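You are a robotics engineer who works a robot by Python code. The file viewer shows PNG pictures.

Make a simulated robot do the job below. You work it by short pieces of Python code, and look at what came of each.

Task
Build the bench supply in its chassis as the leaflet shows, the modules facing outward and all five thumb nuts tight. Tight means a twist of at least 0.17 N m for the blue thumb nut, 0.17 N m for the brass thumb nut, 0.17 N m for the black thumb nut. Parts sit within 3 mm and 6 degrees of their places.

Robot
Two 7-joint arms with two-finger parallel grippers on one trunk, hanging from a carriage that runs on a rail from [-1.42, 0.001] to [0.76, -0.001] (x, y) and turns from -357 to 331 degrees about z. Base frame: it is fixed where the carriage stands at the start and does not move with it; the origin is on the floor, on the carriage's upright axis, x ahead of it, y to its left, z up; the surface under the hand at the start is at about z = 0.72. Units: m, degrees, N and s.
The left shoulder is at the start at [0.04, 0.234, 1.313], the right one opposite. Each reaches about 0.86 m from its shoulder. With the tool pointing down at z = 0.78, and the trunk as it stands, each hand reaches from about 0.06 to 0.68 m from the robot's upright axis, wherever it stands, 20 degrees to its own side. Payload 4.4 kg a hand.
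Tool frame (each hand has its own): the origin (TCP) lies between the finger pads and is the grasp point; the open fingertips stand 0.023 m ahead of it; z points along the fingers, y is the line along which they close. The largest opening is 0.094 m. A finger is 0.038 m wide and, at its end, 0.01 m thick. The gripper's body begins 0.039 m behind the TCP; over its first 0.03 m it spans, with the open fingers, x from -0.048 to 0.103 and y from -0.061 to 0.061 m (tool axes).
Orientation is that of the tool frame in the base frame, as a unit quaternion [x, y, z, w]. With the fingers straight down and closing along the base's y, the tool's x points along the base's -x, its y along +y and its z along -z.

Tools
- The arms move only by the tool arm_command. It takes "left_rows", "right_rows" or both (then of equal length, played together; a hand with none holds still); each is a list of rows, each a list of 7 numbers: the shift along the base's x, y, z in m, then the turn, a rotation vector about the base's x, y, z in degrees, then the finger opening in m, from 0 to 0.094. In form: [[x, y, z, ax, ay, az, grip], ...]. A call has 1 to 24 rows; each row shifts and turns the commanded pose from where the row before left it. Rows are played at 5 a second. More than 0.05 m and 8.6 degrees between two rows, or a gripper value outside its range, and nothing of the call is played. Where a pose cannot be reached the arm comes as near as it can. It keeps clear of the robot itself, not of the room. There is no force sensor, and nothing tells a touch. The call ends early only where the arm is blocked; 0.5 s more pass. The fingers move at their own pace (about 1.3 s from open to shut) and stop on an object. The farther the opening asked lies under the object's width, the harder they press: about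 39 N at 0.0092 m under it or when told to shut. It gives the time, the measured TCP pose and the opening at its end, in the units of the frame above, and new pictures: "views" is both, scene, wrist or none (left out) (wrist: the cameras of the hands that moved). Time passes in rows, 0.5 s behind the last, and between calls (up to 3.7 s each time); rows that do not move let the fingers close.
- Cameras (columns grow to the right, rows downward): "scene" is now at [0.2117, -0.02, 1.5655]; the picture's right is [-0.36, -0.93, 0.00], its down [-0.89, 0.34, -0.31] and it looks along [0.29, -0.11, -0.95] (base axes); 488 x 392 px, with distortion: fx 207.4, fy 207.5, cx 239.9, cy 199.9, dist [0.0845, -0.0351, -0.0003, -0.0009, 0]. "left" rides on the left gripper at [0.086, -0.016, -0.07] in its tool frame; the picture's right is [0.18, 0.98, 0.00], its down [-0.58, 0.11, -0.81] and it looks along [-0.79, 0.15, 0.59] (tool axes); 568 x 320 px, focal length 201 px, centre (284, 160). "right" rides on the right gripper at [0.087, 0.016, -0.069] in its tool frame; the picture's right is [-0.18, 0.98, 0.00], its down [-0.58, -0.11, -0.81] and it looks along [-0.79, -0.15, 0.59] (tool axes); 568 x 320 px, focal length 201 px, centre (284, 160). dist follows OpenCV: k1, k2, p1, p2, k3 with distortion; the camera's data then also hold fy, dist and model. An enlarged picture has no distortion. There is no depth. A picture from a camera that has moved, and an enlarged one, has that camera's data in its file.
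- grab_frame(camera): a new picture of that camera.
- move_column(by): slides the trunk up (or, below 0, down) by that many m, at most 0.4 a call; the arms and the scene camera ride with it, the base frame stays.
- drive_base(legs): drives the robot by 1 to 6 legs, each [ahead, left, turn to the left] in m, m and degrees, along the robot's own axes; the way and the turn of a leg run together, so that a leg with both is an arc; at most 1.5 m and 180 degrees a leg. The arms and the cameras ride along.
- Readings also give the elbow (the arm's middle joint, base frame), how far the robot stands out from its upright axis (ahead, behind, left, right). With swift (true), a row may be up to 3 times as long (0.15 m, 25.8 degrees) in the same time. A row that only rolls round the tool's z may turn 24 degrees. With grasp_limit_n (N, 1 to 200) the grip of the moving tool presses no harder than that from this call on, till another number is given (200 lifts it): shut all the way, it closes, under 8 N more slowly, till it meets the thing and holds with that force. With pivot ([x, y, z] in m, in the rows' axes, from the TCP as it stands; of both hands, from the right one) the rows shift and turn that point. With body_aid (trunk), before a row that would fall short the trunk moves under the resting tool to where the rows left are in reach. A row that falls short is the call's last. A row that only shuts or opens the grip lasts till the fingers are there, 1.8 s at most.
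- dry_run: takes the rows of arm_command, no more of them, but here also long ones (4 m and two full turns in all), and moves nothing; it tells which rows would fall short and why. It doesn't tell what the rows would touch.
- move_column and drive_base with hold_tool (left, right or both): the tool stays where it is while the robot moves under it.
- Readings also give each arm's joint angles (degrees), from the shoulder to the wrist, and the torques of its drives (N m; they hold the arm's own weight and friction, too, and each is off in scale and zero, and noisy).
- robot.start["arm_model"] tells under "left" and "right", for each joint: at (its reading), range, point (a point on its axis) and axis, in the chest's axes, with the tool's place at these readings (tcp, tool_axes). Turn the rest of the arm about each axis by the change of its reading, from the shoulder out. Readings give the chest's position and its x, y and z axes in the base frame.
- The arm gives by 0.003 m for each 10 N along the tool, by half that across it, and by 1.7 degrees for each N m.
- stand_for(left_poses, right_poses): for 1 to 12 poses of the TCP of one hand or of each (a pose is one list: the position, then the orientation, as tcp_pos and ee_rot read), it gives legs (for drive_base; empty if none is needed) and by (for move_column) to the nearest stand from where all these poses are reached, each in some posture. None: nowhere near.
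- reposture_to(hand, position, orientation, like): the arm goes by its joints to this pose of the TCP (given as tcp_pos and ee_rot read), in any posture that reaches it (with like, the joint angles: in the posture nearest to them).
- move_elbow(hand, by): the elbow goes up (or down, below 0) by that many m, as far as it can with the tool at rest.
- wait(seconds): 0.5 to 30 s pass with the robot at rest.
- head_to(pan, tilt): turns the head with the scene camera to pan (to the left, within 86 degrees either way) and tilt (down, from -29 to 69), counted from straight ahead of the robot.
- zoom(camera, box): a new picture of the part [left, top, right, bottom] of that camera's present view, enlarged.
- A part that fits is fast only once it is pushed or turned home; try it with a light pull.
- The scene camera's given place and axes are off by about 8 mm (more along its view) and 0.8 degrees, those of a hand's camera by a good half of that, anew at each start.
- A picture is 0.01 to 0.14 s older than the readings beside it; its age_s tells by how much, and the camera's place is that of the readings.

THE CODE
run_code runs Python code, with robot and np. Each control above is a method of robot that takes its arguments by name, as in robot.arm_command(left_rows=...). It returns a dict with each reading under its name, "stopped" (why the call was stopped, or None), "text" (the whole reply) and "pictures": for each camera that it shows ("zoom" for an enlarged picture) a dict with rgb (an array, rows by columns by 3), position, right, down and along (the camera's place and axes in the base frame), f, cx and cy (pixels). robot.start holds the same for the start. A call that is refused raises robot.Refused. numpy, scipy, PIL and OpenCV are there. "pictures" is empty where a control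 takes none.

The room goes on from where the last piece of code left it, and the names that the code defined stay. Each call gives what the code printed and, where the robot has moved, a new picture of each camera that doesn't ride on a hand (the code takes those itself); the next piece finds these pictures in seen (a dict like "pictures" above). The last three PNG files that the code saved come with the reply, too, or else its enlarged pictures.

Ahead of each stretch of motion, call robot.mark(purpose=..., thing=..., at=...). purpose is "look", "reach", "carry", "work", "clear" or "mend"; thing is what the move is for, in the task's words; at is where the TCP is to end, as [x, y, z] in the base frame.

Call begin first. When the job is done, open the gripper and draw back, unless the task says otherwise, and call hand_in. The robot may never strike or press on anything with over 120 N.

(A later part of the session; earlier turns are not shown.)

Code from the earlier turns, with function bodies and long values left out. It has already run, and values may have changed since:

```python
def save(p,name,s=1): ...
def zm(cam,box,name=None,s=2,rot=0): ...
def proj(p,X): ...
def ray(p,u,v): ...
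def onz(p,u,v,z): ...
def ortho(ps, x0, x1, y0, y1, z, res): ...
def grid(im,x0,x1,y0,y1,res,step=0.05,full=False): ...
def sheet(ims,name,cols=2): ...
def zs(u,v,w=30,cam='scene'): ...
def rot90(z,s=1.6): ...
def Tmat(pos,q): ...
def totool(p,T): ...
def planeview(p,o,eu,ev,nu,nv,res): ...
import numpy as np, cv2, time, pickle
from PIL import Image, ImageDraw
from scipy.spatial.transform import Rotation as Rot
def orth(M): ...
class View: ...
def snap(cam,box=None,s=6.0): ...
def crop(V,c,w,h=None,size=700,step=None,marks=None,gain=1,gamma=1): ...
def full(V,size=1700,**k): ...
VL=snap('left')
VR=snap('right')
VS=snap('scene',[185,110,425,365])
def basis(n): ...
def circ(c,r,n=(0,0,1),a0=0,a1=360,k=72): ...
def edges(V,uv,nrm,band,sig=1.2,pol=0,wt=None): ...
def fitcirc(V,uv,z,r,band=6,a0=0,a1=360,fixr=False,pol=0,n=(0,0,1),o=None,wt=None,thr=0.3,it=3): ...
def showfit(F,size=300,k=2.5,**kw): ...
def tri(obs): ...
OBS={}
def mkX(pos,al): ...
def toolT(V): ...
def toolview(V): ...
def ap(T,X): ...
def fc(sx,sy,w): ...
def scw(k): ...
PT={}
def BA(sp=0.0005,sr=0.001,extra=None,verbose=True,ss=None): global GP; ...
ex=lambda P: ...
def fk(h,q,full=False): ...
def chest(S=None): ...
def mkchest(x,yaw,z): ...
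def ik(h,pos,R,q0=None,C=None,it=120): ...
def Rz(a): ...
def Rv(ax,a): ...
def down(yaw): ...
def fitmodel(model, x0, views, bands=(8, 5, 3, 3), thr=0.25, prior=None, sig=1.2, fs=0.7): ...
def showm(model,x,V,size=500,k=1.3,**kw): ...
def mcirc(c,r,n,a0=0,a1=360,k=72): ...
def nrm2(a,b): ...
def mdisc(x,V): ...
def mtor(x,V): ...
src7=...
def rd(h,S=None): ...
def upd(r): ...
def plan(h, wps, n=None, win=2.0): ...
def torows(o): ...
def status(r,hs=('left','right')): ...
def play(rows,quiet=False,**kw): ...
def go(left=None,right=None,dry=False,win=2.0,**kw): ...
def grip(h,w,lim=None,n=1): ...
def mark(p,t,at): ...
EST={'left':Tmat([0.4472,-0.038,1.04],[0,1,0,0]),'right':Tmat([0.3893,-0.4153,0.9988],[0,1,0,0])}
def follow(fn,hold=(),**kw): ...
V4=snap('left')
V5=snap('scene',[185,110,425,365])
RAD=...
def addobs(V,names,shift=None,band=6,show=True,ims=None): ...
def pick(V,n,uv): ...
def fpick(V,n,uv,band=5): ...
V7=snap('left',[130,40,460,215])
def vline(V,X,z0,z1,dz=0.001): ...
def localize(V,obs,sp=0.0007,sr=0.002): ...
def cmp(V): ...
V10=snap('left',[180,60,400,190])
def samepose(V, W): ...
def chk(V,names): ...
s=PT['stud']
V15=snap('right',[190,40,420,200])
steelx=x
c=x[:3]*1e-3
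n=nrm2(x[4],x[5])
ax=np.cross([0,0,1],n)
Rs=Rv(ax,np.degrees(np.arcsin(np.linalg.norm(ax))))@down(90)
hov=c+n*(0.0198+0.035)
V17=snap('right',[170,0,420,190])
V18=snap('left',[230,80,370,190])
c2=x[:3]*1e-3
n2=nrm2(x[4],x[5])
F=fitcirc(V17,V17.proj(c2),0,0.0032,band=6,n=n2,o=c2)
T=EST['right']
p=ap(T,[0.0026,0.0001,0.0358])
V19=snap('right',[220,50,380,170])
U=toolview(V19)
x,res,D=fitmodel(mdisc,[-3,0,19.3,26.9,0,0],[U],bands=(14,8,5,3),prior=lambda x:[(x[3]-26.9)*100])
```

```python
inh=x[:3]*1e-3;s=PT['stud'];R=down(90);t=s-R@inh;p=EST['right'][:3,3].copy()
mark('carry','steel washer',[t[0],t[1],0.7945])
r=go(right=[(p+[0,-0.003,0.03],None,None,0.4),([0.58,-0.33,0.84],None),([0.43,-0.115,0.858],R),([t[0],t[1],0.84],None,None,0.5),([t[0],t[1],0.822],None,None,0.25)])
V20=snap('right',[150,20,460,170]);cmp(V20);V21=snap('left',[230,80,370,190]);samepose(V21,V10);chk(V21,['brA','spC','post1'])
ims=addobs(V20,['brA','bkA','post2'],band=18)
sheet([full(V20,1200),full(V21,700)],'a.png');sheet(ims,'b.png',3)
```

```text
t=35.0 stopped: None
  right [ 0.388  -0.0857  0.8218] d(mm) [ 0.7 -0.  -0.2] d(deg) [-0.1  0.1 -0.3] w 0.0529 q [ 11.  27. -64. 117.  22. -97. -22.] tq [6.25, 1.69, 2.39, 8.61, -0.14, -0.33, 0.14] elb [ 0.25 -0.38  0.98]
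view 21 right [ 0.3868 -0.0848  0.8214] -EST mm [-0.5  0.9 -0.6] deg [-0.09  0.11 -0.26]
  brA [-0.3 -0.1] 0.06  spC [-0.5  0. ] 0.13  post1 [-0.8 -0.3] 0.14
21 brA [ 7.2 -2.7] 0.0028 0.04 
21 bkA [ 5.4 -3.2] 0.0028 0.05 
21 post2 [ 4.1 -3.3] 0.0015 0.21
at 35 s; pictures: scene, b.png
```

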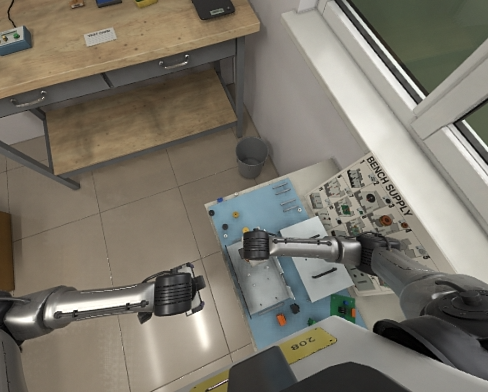

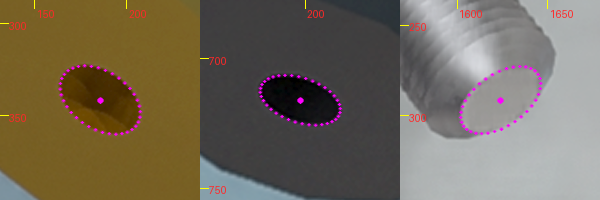

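```python
src11=r'''
def loc2(V,names,band=16,sp=0.0007,sr=0.002,extra=[]):
    obs=list(extra)
    for n in names:
        r,pol=RAD[n];uv=V.proj(PT[n]);px=np.linalg.norm(PT[n]-V.p0)/V.f;best=None
        for o in [(0,0)]+[(a*band*0.6,b*band*0.6) for a in(-1,0,1) for b in(-1,0,1) if(a or b) and band>5]:
            try:F=fitcirc(V,uv+o,PT[n][2],r,band=min(band,max(4,0.7*r/px)),pol=pol,it=4)
            except Exception:continue
            sc=F['res']+abs(F['r']-r)/r*3+(1-len(F['e'])/90)*0.5
            if best is None or sc<best[0]:best=(sc,F)
            if sc<0.35:break
        if best and best[0]<0.8 and np.linalg.norm(best[1]['uv']-uv)<2.2*band:obs.append((n,best[1]['uv']))
        else:print('  lost',n,None if not best else round(best[0],2))
    V.obs=obs
    if not obs:return toolT(V)
    if getattr(V,'dp',None) is not None:
        V.p0,V.R0=V.p0+V.dp[:3],Rot.from_rotvec(V.dp[3:]).as_matrix()@V.R0;V.dp=None;V.rebased=True
    print([o[0] for o in obs if isinstance(o[0],str)],end=' ');return localize(V,obs,sp,sr)
def sheet(ims,name,cols=2):
    ims=[Image.fromarray(i) if isinstance(i,np.ndarray) else i for i in ims];rows=[ims[i:i+cols] for i in range(0,len(ims),cols)]
    S=Image.new('RGB',(max(sum(i.width for i in r) for r in rows),sum(max(i.height for i in r) for r in rows)));y=0
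    for r in rows:
        x=0
        for i in r:S.paste(i,(x,y));x+=i.width
        y+=max(i.height for i in r)
    if max(S.size)>2000:k=2000/max(S.size);S=S.resize((int(S.width*k),int(S.height*k)),Image.LANCZOS);print('scaled',k)
    S.save(name)
'''
exec(src11)
for n in('brA','bkA','post2'):OBS[n]=[o for o in OBS[n] if o[0] is not V20]
loc2(V20,['brA','bkA','post2']);loc2(V21,['brA','spB','spC','post1'],band=4,sp=0.0002,sr=0.0005);cmp(V20)
X=ap(toolT(V20),inh)
x,res,D=fitmodel(mdisc,[*(X*1e3),26.9,0,0],[V20,V21],bands=(8,5,3,3));print(x,res,X,s)
sheet([showm(mdisc,x,V20,size=700),showm(mdisc,x,V21,size=700)],'a.png')
```

```text
['brA', 'bkA', 'post2'] loc 21 [ 0.46 -0.24  0.67  0.31 -1.28 -0.31] res [-0.1  0.  -0.   0.   0.  -0. ]
['brA', 'spB', 'spC', 'post1'] loc 22 [ 0.08 -0.01  0.01 -0.01 -0.06  0.13] res [-0.   0.  -0.1 -0.   0.1 -0.1  0.3  0.2]
view 21 right [ 0.3873 -0.085   0.8221] -EST mm [0.  0.7 0.1] deg [-0.08  0.04 -0.28]
[387.2797 -82.4457 802.8173  26.7852   3.6572  -6.745 ] 0.3775906995626862 [ 0.3875 -0.082   0.8022] [ 0.3874 -0.0826  0.7918]
at 35 s; pictures: a.png
```

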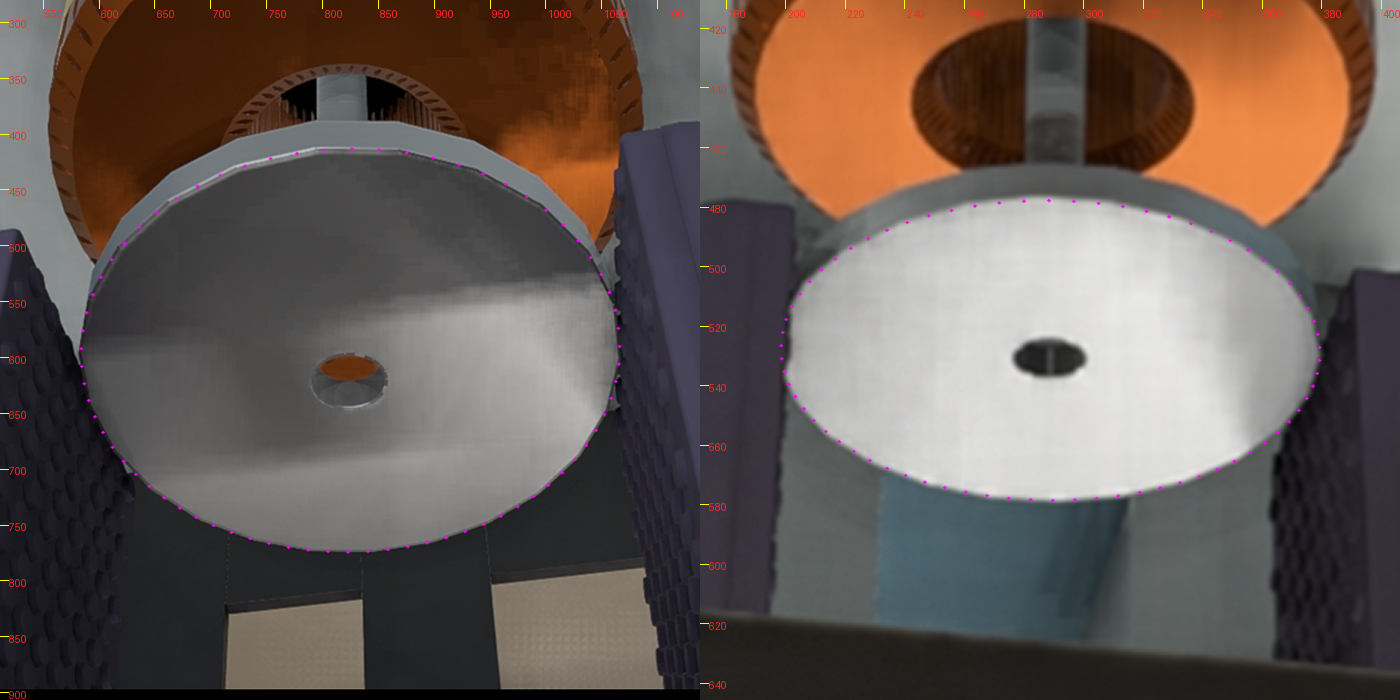

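```python
EST['right']=toolT(V20);p=EST['right'][:3,3]+[s[0]-x[0]*1e-3,s[1]-x[1]*1e-3,0.7752-x[2]*1e-3]
mark('carry','steel washer',p)
r=go(right=[(p+[0,0,0.016],None,None,0.13),(p+[0,0,0.004],None,None,0.2),(p,None,None,0.1)])
V22=snap('left',[230,80,370,190])
def nax(az,el): return np.array([np.cos(el)*np.cos(az),np.cos(el)*np.sin(az),np.sin(el)])
def mcyl(c,n,r,h,V,k=48):
    # c: centre of the top face; body extends along -n by h. silhouette points
    o=V.pose()[0];P=[];T=[];K=[]
    for cc,sg in((c,1),(c-h*n,-1)):
        p,t=mcirc(cc,r,n,k=k);rad=(p-cc)/r;v=o-p;side=(rad*v).sum(1)>0;face=sg*(v@n)>0
        P.append(p);T.append(t);K.append(side!=face)
    d=o-c;d=d-n*(d@n);D=np.linalg.norm(d);d/=D;e=np.cross(n,d)
    for sg in(1,-1):
        p=c+r*(d*r/D+sg*e*np.sqrt(1-(r/D)**2))-np.linspace(0.15,0.85,8)[:,None]*h*n;P.append(p);T.append(np.tile(n,(8,1)));K.append(np.ones(8,bool))
    return np.vstack(P),np.vstack(T),np.concatenate(K)
mblue=lambda x,V:mcyl(x[:3]*1e-3,nax(x[3]*1e-3,x[4]*1e-3),x[5]*1e-3,x[6]*1e-3,V)
X,e=tri([(VL,np.array([1570,577.])),(VR,np.array([2855,622.])),(V5,np.array([144,360.]))]);print(X,e)
n=np.array([0.79,-0.15,0.58]);x,res,D=fitmodel(mblue,[*((X+0.0045*n)*1e3),-190,620,12.4,9],[VL,VR,V5,V4],bands=(7,5,3,3));print(x,res,nax(x[3]*1e-3,x[4]*1e-3));bluex=x
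sheet([showm(mblue,x,V,size=400,k=1.8) for V in(VL,VR,V5,V4,V7)]+[full(V22,500)],'a.png',3)
```

```text
t=36.3 stopped: None
  right [ 0.387  -0.0844  0.7978] d(mm) [-0.5  0.8  3.3] d(deg) [0.2 0.  0.1] w 0.0529 q [ 10.  27. -64. 113.  21. -92. -23.] tq [5.16, 1.97, 1.78, 6.43, -0.24, -0.06, 0.09] elb [ 0.25 -0.38  0.98]
[ 0.6396 -0.0447  0.7327] [array([-0.4,  2.4]), array([ 0.3, -1.7]), array([0.2, 0.3])]
[642.707  -45.1297 734.784  -85.4646 657.1951  12.0849   8.908 ] 0.33011729640513365 [ 0.7888 -0.0676  0.6109]
at 36 s; pictures: scene, a.png
```

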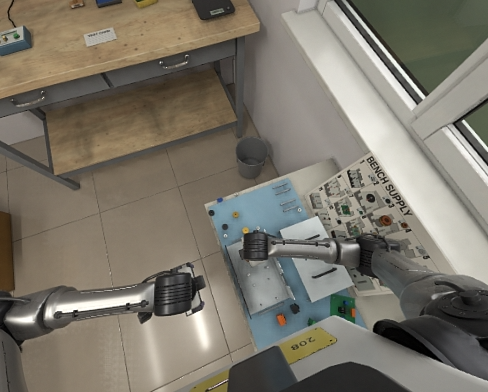

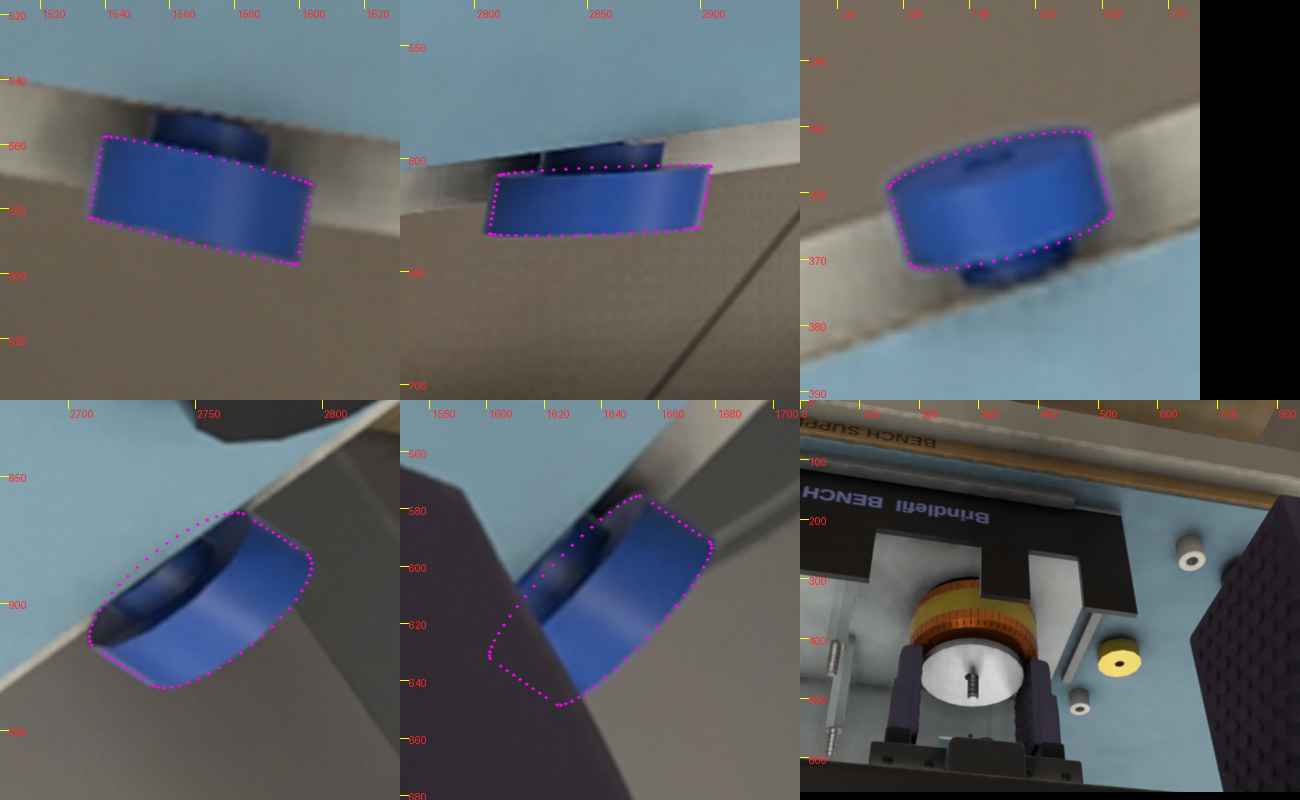

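```python
V23=snap('right',[190,20,440,190]);samepose(V22,V21);loc2(V22,['brA','spB','spC','post1'],band=4,sp=0.0002,sr=0.0005)
F=fitcirc(V23,V23.proj(PT['stud']),PT['stud'][2],0.0019,band=14);print(F['r'],F['res'])
loc2(V23,['post2'],extra=[('stud',F['uv'])]);cmp(V23)
x,res,D=fitmodel(mdisc,[387.4,-82.6,778,26.9,0,0],[V22,V23],bands=(14,8,5,3,3));print(x,res)
x2,res,D=fitmodel(mtor,[387.4,-82.6,771,31,15],[V18],bands=(6,5,3),prior=lambda x:[(x[3]-31.07)*100]);print(x2,res)
sheet([full(V23,1200,marks=[V23.proj(mdisc(x,V23)[0])]),showm(mdisc,x,V22,size=700,k=2)],'a.png')
```

```text
['brA', 'spB', 'spC', 'post1'] loc 23 [ 0.04 -0.09  0.07 -0.24 -0.03 -0.01] res [-0.1  0.1 -0.2 -0.  -0.   0.   0.3  0.2]
0.0007224344209396823 0.7275286866248173
numpy/_core/fromnumeric.py:3860: RuntimeWarning: Mean of empty slice.
  return _methods._mean(a, axis=axis, dtype=dtype,
numpy/_core/_methods.py:144: RuntimeWarning: invalid value encountered in scalar divide
  ret = ret.dtype.type(ret / rcount)
  lost post2 nan
['stud'] loc 24 [ 0.03  0.09  0.11  0.15 -0.03 -0.01] res [-0.  0.]
view 24 right [ 0.3888 -0.0869  0.7965] -EST mm [ 1.4 -1.7  2. ] deg [ 0.1  -0.01 -0.09]
[388.0912 -84.0884 777.1142  26.9461 -32.3339 -11.989 ] 0.9210075346814065
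[387.1447 -82.094  771.0589  31.07    14.8217] 0.07814067054381307
at 36 s; pictures: a.png
```

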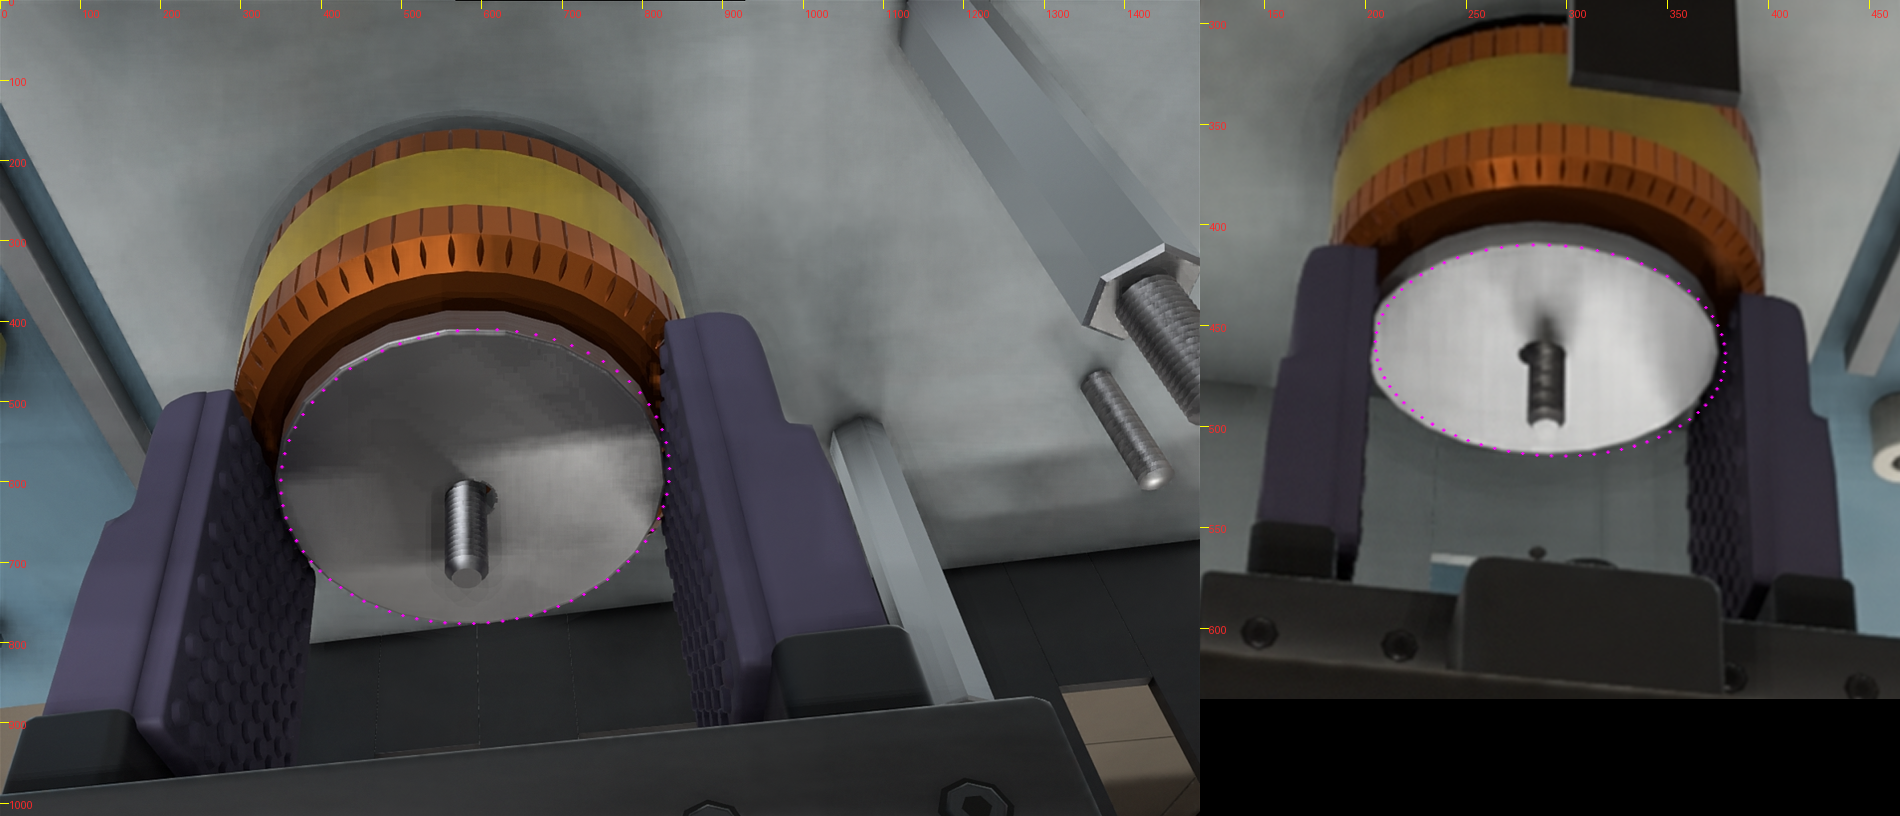

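```python
k=V23.im.shape[1]/1200;V23.dp=None
F=fitcirc(V23,np.array((467,578))*k,PT['stud'][2],0.0019,band=5);print(F['r'],F['res'],V23.proj(PT['stud']),F['uv'])
localize(V23,[('stud',F['uv']),('s1',np.array([1155,478])*k)]);cmp(V23)
x,res,D=fitmodel(mdisc,[387.4,-82.6,778,26.9,0,0],[V22,V23],bands=(14,8,5,3,3));print(x,res)
print(V22.proj(PT['stud']))
sheet([crop(V23,V23.proj(x[:3]*1e-3),220,size=600,marks=[V23.proj(circ(x[:3]*1e-3,0.0035))]),crop(V22,V22.proj(x[:3]*1e-3),100,size=600,marks=[V22.proj(PT['stud'])]),crop(V22,V22.proj(x[:3]*1e-3-[0,0,0.01]),260,size=700,marks=[V22.proj(mtor(x2,V22)[0])])],'a.png',3)
```

```text
0.0019747152643203817 0.12490875527491505 [601.9734 729.5508] [581.1032 720.116 ]
loc 24 [-1.8   0.85  0.57  3.15  4.96 -1.93] res [ 0.1 -0.5  0.1  0.7]
view 24 right [ 0.3868 -0.086   0.7972] -EST mm [-0.6 -0.8  2.7] deg [ 0.27  0.28 -0.2 ]
[386.7615 -83.1648 777.7539  26.8913   3.4804 -21.3495] 0.38565008041078214
[289.6567 500.6331]
at 36 s; pictures: a.png
```

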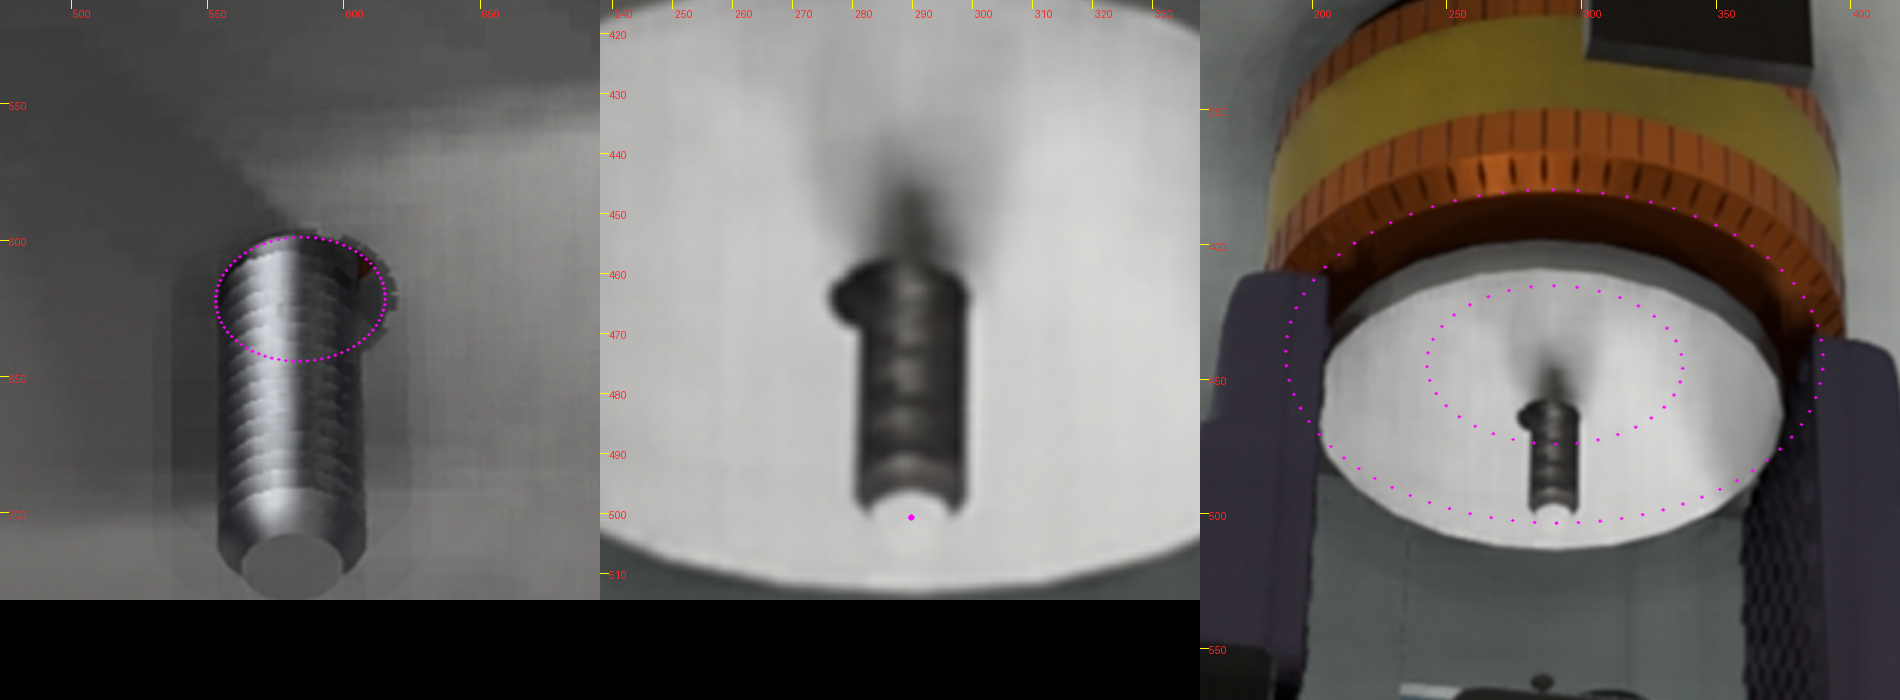

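```python
p=EST['right'][:3,3]+[0.0006,0.0006,0.0003]
mark('mend','steel washer',p)
r=play({'right':[[0.0002,0.0002,0.0032,0,0,0,0],[0.0004,0.0004,0,0,0,0,0],[0,0,0,0,0,0,0],[0,0,-0.0015,0,0,0,0],[0,0,-0.0014,0,0,0,0]]})
V24=snap('left',[230,80,370,190]);samepose(V24,V21);loc2(V24,['brA','spB','spC','post1'],band=4,sp=0.0002,sr=0.0005)
V25=snap('right',[240,80,330,160])
x,res,D=fitmodel(mdisc,[387.4,-82.6,776,26.9,0,0],[V24],bands=(10,8,5,3,3),prior=lambda x:[(x[3]-26.89)*100,(x[1]+82.6)*10]);print(x,res)
sheet([full(V25,700),showm(mdisc,x,V24,size=700,k=1.6)],'a.png')
```

```text
t=37.8 stopped: None
  right [ 0.3887 -0.0845  0.7955] d(mm) [0.6 0.1 0.7] d(deg) [-0.  0. -0.] w 0.0529 q [ 10.  27. -64. 113.  21. -92. -23.] tq [6.66, 1.11, 2.17, 8.61, -0.2, 0.03, 0.17] elb [ 0.25 -0.38  0.97]
['brA', 'spB', 'spC', 'post1'] loc 25 [-0.1  -0.07  0.03 -0.15  0.19 -0.22] res [-0.2  0.  -0.2 -0.  -0.2 -0.   0.   0.2]
[388.0078 -82.6043 776.1649  26.8895   1.3371 -12.489 ] 0.13674863399138332
at 38 s; pictures: scene, a.png
```

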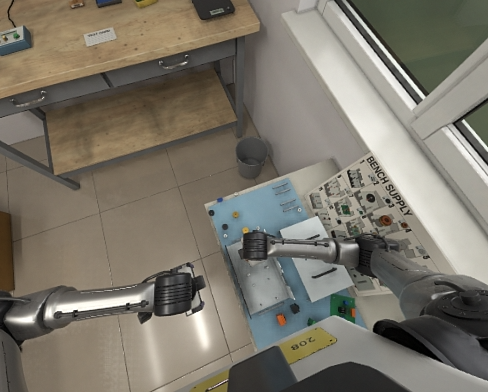

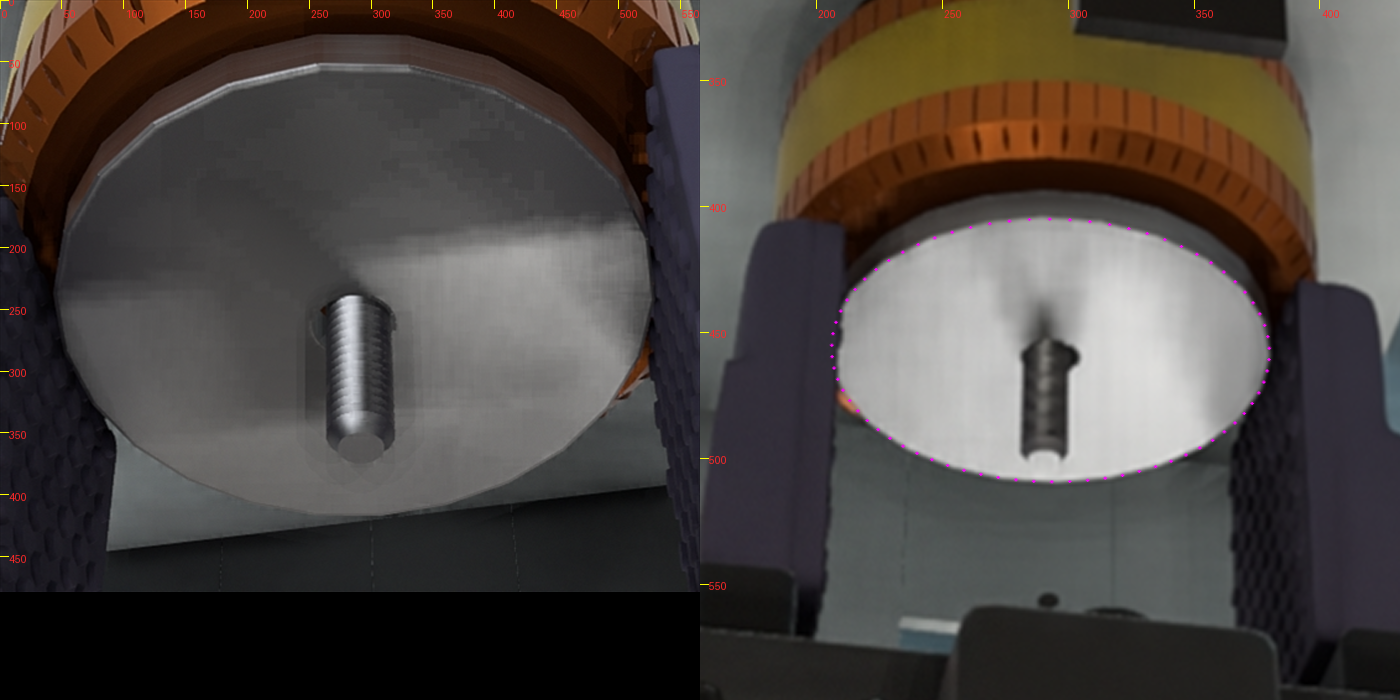

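```python
print('table edge',V5.onz(np.array([200,352])*1357/1400,0.72),V5.onz(np.array([62,399])*1357/1400,0.72))
bc=bluex[:3]*1e-3;bn=nax(bluex[3]*1e-3,bluex[4]*1e-3);bu=np.array([0,0,1.])-bn*bn[2];bu/=np.linalg.norm(bu)
Rb=np.stack([bu,np.cross(-bn,bu),-bn],1);gb=bc+bn*(0.0235-0.0075)+bu*0.007
for xx in(0.30,0.33):print([(np.round(q),round(e,4)) for q,e in[ik('right',p,Rb,C=mkchest(xx,0,1.3125),q0=[20,20,-50,80,30,-90,30]) for p in(gb,gb+[0.015,0,0.03])]])
p=EST['right'][:3,3].copy()
mark('clear','steel washer',p+[0,0,0.06])
r=play({'right':[[-0.0002,0,-0.0006,0,0,0,0]]},quiet=True);r=grip('right',0.061)
mark('reach','blue thumb nut',gb)
r=go(right=[(p+[0,0,0.055],None,None,0.6),([0.445,-0.05,0.86],down(-5),0.038)])
V26=snap('left',[230,80,370,190]);samepose(V26,V21);loc2(V26,['brA','spB','spC','post1'],band=4,sp=0.0002,sr=0.0005)
x,res,D=fitmodel(mdisc,[387.4,-82.6,775,26.9,0,0],[V26],bands=(8,5,3,3),prior=lambda x:[(x[3]-26.89)*100,(x[1]+82.6)*10]);print(x,res)
full(V26,800).save('a.png')
```

```text
table edge [ 0.6478 -0.0869  0.72  ] [0.648  0.0231 0.72  ]
[(array([  26.,   -1.,  -42.,   49.,   49., -113.,   39.]), np.float64(0.0)), (array([  29.,    3.,  -48.,   54.,   59., -114.,   44.]), np.float64(0.0))]
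[(array([  21.,    2.,  -42.,   58.,   49., -114.,   42.]), np.float64(0.0)), (array([  25.,    5.,  -49.,   62.,   60., -114.,   48.]), np.float64(0.0))]
t=39.1 stopped: None
  right [ 0.3888 -0.0847  0.7933] d(mm) [ 0.9 -0.1 -0.9] d(deg) [-0.  0. -0.] w 0.0611 q [ 10.  27. -64. 113.  21. -92. -23.] tq [6.66, 1.53, 2.75, 7.66, -0.07, -0.22, 0.05] elb [ 0.25 -0.38  0.97]
t=42.8 stopped: None
  right [ 0.4447 -0.0504  0.8608] d(mm) [-0.3 -0.4  0.8] d(deg) [0.  0.2 0.1] w 0.0388 q [  -1.    4.  -37.  113.    3. -111.   43.] tq [6.25, -3.3, -0.89, 8.75, -0.09, -0.19, 0.01] elb [ 0.2  -0.24  0.94]
['brA', 'spB', 'spC', 'post1'] loc 27 [-0.01 -0.07  0.03 -0.14  0.08 -0.08] res [-0.2  0.  -0.2 -0.  -0.1 -0.   0.3  0.2]
[387.9354 -82.6171 774.3565  26.8881  -2.8911   1.961 ] 0.16986959395378665
at 43 s; pictures: scene, a.png
```

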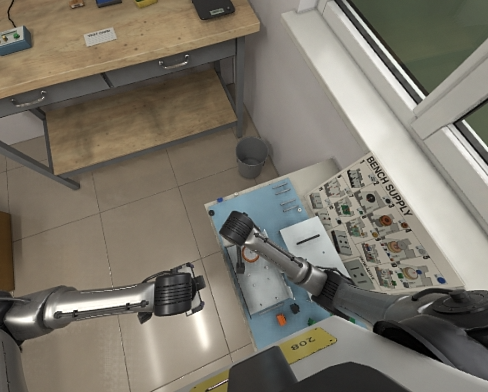

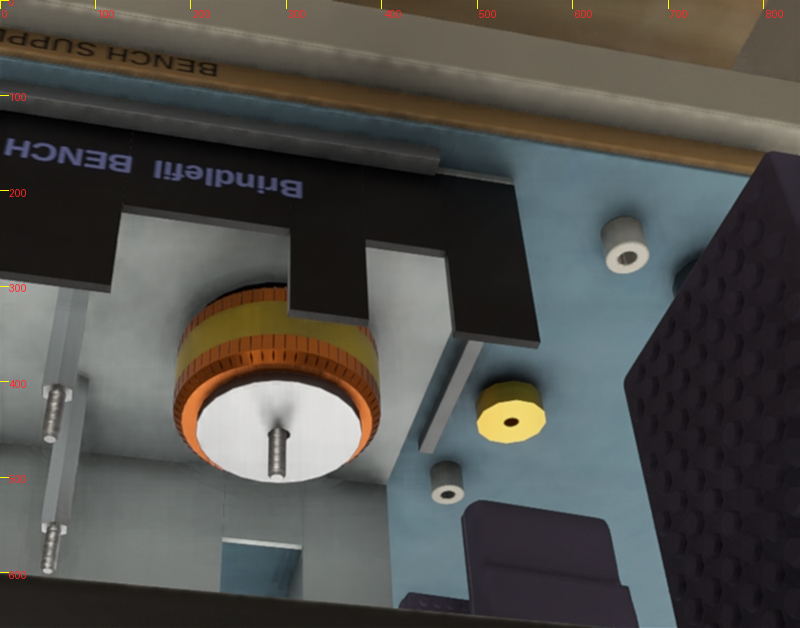

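```python
r=follow(robot.drive_base,legs=[[0.175,0,0]])
hv=gb+[0.012,0,0.03]
r=go(right=[(hv+[0.003,0,0.03],Rb,None,0.8),(hv,None,None,0.4)],dry=True)
```

```text
t=44.7 stopped: None
  left [0.5323 0.1248 0.9286] d(mm) [ 1.1  0.9 -1.3] d(deg) [-0.   0.1 -0.1] w 0.094 q [  54.   38. -106.  139.   43.  -88.   16.] tq [10.45, 1.19, 3.97, 5.38, 0.2, -0.2, -0.3] elb [0.6  0.44 1.12]
  right [ 0.6215 -0.0493  0.8604] d(mm) [-0.6  1.2  0.7] d(deg) [-0.   0.1  0.2] w 0.0388 q [  -1.    4.  -37.  113.    3. -111.   43.] tq [6.24, -3.23, 0.02, 8.28, -0.03, -0.26, 0.06] elb [ 0.37 -0.24  0.94]
  base [0.3083, 0.0015, 0.1] [0.311, -0.0008, 1.3123]
10 rows; every row is in reach
at 45 s; pictures: scene
```

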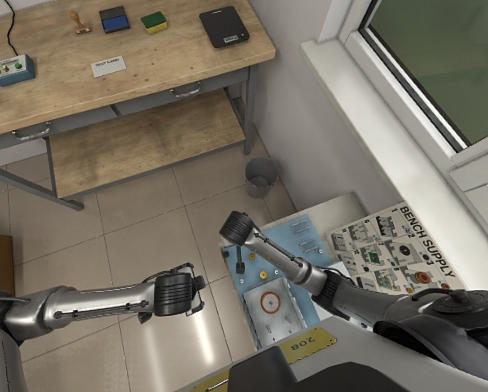

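```python
r=go(right=[(hv+[0.003,0,0.03],Rb,None,0.8),(hv,None,None,0.4)])
V27=snap('right',[150,0,460,190]);cmp(V27);V28=snap('left',[150,50,480,200]);cmp(V28)
full(V27,1400,marks=[V27.proj(mblue(bluex,V27)[0])]).save('a.png');full(V28,1400,marks=[V28.proj(mblue(bluex,V28)[0])]).save('b.png')
```

```text
t=47.0 stopped: None
  right [ 0.6629 -0.0465  0.7809] d(mm) [-0.2 -0.7  0.8] d(deg) [-0.2  0.3  0.3] w 0.0388 q [  32.    7.  -60.   58.   71. -109.   49.] tq [15.41, -2.9, 3.39, 6.61, 0.38, -0.73, 0.09] elb [ 0.56 -0.25  1.  ]
view 28 right [ 0.6625 -0.0469  0.7796] -EST mm [-0.6 -1.1 -0.5] deg [-0.19  0.37  0.24]
view 29 left [0.5311 0.1225 0.9303] -EST mm [-0.1 -1.4  0.5] deg [-0.01  0.05 -0.04]
at 47 s; pictures: scene, a.png, b.png
```

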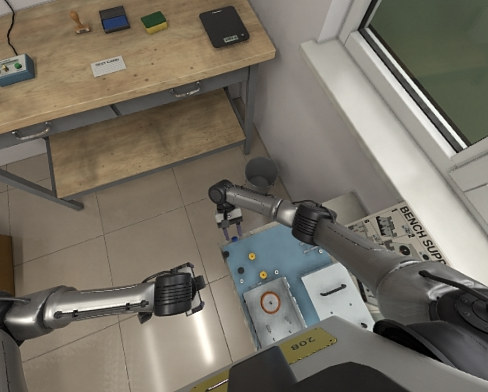

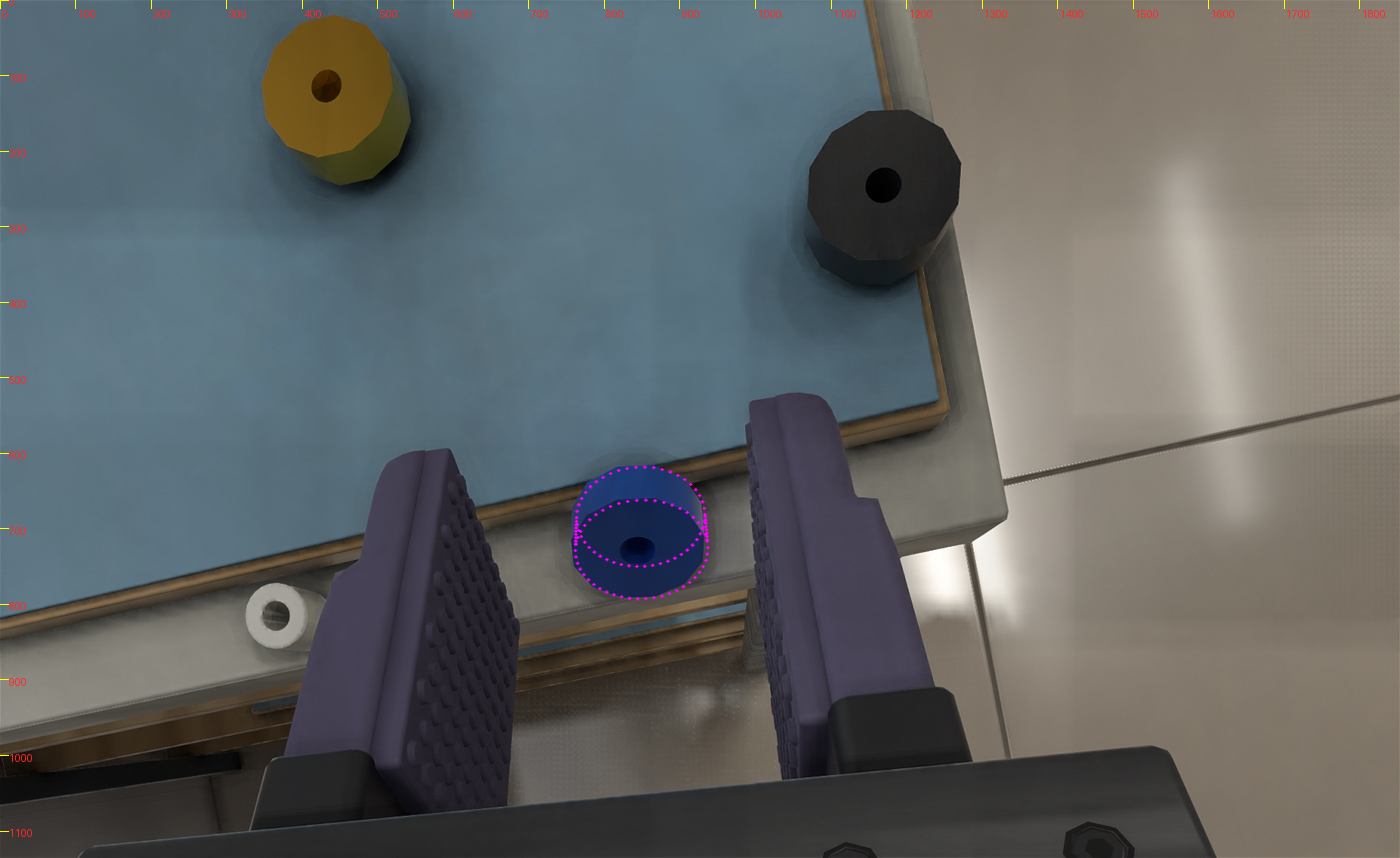

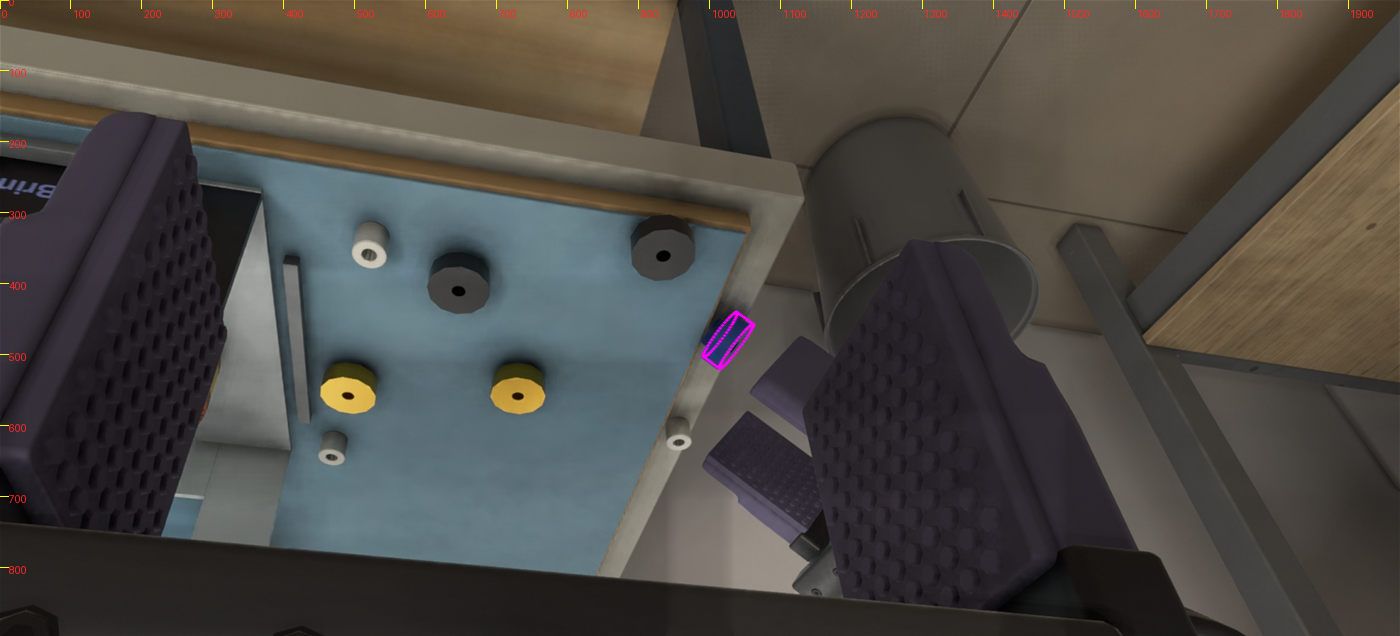

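```python
addobs(V27,['brB','bkB','spD'],band=12);addobs(V28,['brA','brB','bkA','bkB','spB','spC','spD'],band=6)
t=time.time();BA(extra=ex,verbose=1,sp=0.0007,sr=0.002);print(time.time()-t)
x,res,D=fitmodel(mblue,bluex,[VL,VR,V5,V27,V28],bands=(5,3,3));print(x,res,nax(x[3]*1e-3,x[4]*1e-3));bluex=x;cmp(V27)
sheet([showm(mblue,x,V,size=500,k=1.6,gamma=0.7) for V in(V27,V28)],'a.png')
```

```text
28 brB [-2.2 -1.8] 0.0028 0.03 
28 bkB [-7.8 -3.2] 0.0028 0.03 
28 spD [-1.9 -4.7] 0.0065 0.1 
29 brA [-2.7  2.3] 0.0026 0.07 
29 brB [-2.8  2.5] 0.0026 0.05 
29 bkA [-3.5  3.3] 0.0027 0.04 
29 bkB [-4.   3.8] 0.0027 0.03 
29 spB [-2.3  1.9] 0.0065 0.24 
29 spC [-3.   3.5] 0.0065 0.17 
29 spD [-2.4  2.4] 0.0064 0.25 
cost 93.8 dof 173 px 0.24 tool 0.75
scene [-2.09 -1.13 -8.31  4.67  4.32 -0.25] [2.03 2.14 1.6  2.73 2.61 1.83]
left [ 2.13  4.71 -0.3  10.9   6.76  2.19] [0.15 0.46 0.67 1.25 1.02 0.57]
right [-2.77  5.84 -9.95 -3.44  6.13 -2.33] [0.15 0.47 0.7  1.24 1.09 0.62]
G [ 0.0185  0.0012  0.0234  0.0268 -0.0485  0.0216  0.0394]
steel [ 0.6016 -0.3825  0.7308] [0.5 0.6 0.8] 3
rubber [ 0.5896 -0.3112  0.7436] [0.4 0.4 0.7] 6
spD [ 0.6395 -0.1188  0.7318] [0.4 0.4 0.7] 7
brB [ 0.5515 -0.0837  0.7449] [0.3 0.3 0.7] 8
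brA [ 0.4754 -0.0978  0.745 ] [0.3 0.3 0.7] 8
bkA [ 0.5195 -0.0257  0.745 ] [0.3 0.3 0.7] 7
bkB [0.5946 0.0064 0.7451] [0.4 0.3 0.7] 7
spC [ 0.4844 -0.0146  0.744 ] [0.3 0.3 0.7] 7
spB [ 0.4664 -0.1479  0.7439] [0.3 0.3 0.7] 7
spA [ 0.4744 -0.3384  0.7439] [0.4 0.4 0.7] 3
stud [ 0.3871 -0.0828  0.7921] [0.3 0.3 0.7] 4
post2 [ 0.3192 -0.1158  0.8141] [0.3 0.3 0.7] 6
post1 [ 0.319  -0.0456  0.8143] [0.3 0.3 0.7] 5
s2 [ 0.2789 -0.1106  0.7536] [0.4 0.5 0.8] 3
s1 [ 0.2793 -0.0504  0.7611] [0.4 0.3 0.7] 5
s4 [ 0.211  -0.1105  0.7606] [0.5 0.4 0.7] 3
s3 [ 0.2109 -0.0507  0.7538] [0.5 0.4 0.7] 5
0.8891308307647705
[642.7581 -45.3277 734.5383 -82.9978 658.0078  12.2233   8.926 ] 0.39913496423340067 [ 0.7885 -0.0656  0.6115]
view 28 right [ 0.663  -0.0466  0.7803] -EST mm [-0.1 -0.8  0.2] deg [-0.18  0.37  0.24]
at 47 s; pictures: a.png
```

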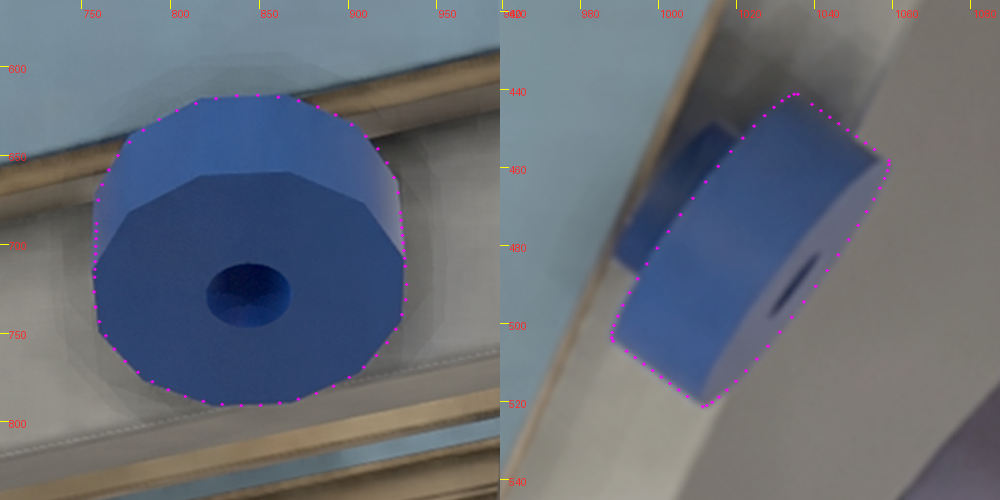

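```python
bc=bluex[:3]*1e-3;bn=nax(bluex[3]*1e-3,bluex[4]*1e-3);bu=np.array([0,0,1.])-bn*bn[2];bu/=np.linalg.norm(bu)
Rb=np.stack([bu,np.cross(-bn,bu),-bn],1);gb=bc+bn*(0.0235-0.008)+bu*0.0072
EST['right']=toolT(V27)
mark('reach','blue thumb nut',gb)
r=go(right=[(gb+[0.003,0,0.007],Rb,0.034,0.3),(gb,None,None,0.12)])
V29=snap('right',[240,70,340,160]);U=toolview(V29);cmp(V29)
F=fitcirc(U,U.proj([-0.0072,0,0.0155]),0.0155,0.003,band=14,pol=1);print(F['c'],F['r'],F['res'])
full(U,700,marks=[F['pts']],gamma=0.7).save('a.png')
```

```text
t=48.8 stopped: None
  right [ 0.6505 -0.0451  0.7499] d(mm) [-0.1  0.9  0.2] d(deg) [ 0.2 -0.3 -0.5] w 0.0383 q [  31.    6.  -63.   53.   71. -104.   46.] tq [14.46, -2.88, 2.54, 5.65, 0.41, -0.76, 0.03] elb [ 0.56 -0.25  1.  ]
view 30 right [ 0.6501 -0.0461  0.7499] -EST mm [-0.5 -0.1  0.2] deg [ 0.18 -0.29 -0.44]
[-0.0084 -0.0003  0.0155] 0.003264210254245992 0.2521691074740138
at 49 s; pictures: scene, a.png
```

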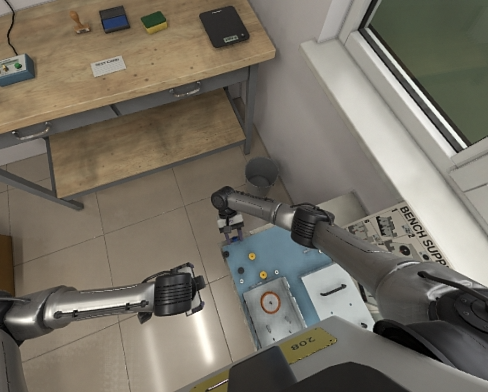

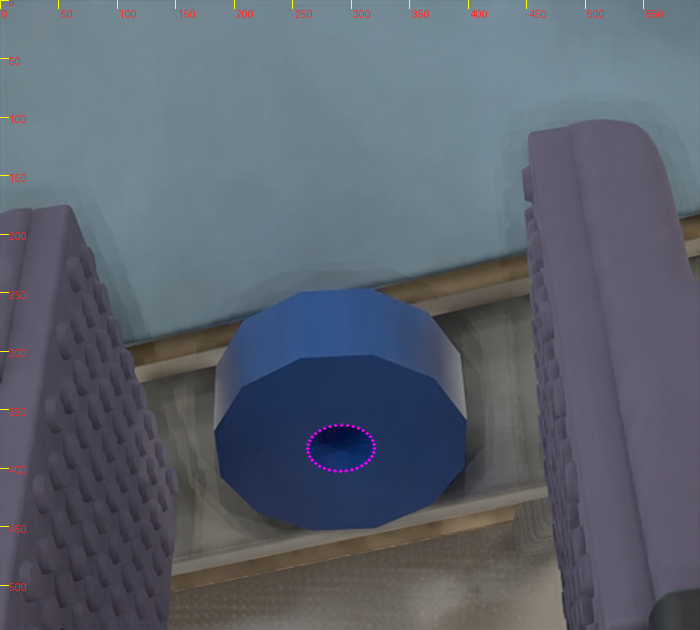

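```python
src7=src7.replace("np.interp(s,t,G).mean()))","G[min(len(G)-1,max(1,int(np.searchsorted(t,s.mean(),side='right'))))]))").replace(",abs(g-G[-1])/0.02,0.3",",0.3")
exec(src7[src7.index('def plan'):src7.index('def torows')])
r=grip('right',0.0,lim=20)
p=EST['right'][:3,3].copy();s=PT['stud']
mark('carry','blue thumb nut',[s[0],s[1]-0.008,0.815])
r=go(right=[(p+[0.003,0,0.03],None,None,0.4),([0.60,-0.075,0.86],down(30),None,0.8),([0.565,-0.09,0.86],down(90),None,0.8)])
V30=snap('right',[240,70,340,160]);U=toolview(V30)
x,res,D=fitmodel(lambda x,V:mcyl(x[:3]*1e-3,-nrm2(x[3],x[4]),0.01222,0.009,V),[-8.4,0,15.5,0,0],[U],bands=(8,5,3));print(x,res)
F=fitcirc(U,U.proj([-0.008,0,0.0155]),0.0155,0.003,band=14,pol=1);print(F['c'],F['r'],F['res'])
full(U,700,marks=[F['pts']],gamma=0.7).save('a.png')
```

```text
t=50.1 stopped: None
  right [ 0.6504 -0.045   0.7498] d(mm) [-0.2  1.   0.1] d(deg) [ 0.2 -0.3 -0.5] w 0.0227 q [  31.    6.  -63.   53.   71. -104.   46.] tq [14.79, -3.26, 2.75, 6.15, 0.43, -0.78, 0.03] elb [ 0.56 -0.25  1.  ]
t=54.2 stopped: None
  right [ 0.5662 -0.0887  0.8604] d(mm) [1.2 1.3 0.4] d(deg) [0.2 0.2 0.1] w 0.0226 q [ 42.  33. -96. 123.  39. -87.   4.] tq [10.96, 1.65, 4.31, 6.7, -0.02, -0.36, 0.12] elb [ 0.57 -0.41  1.06]
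[-10.7087  -0.8186  17.6953 -75.8074 -14.1258] 0.9144879478643194
[-0.0092 -0.0003  0.0155] 0.003402697370483935 0.3134680424167843
at 54 s; pictures: scene, a.png
```

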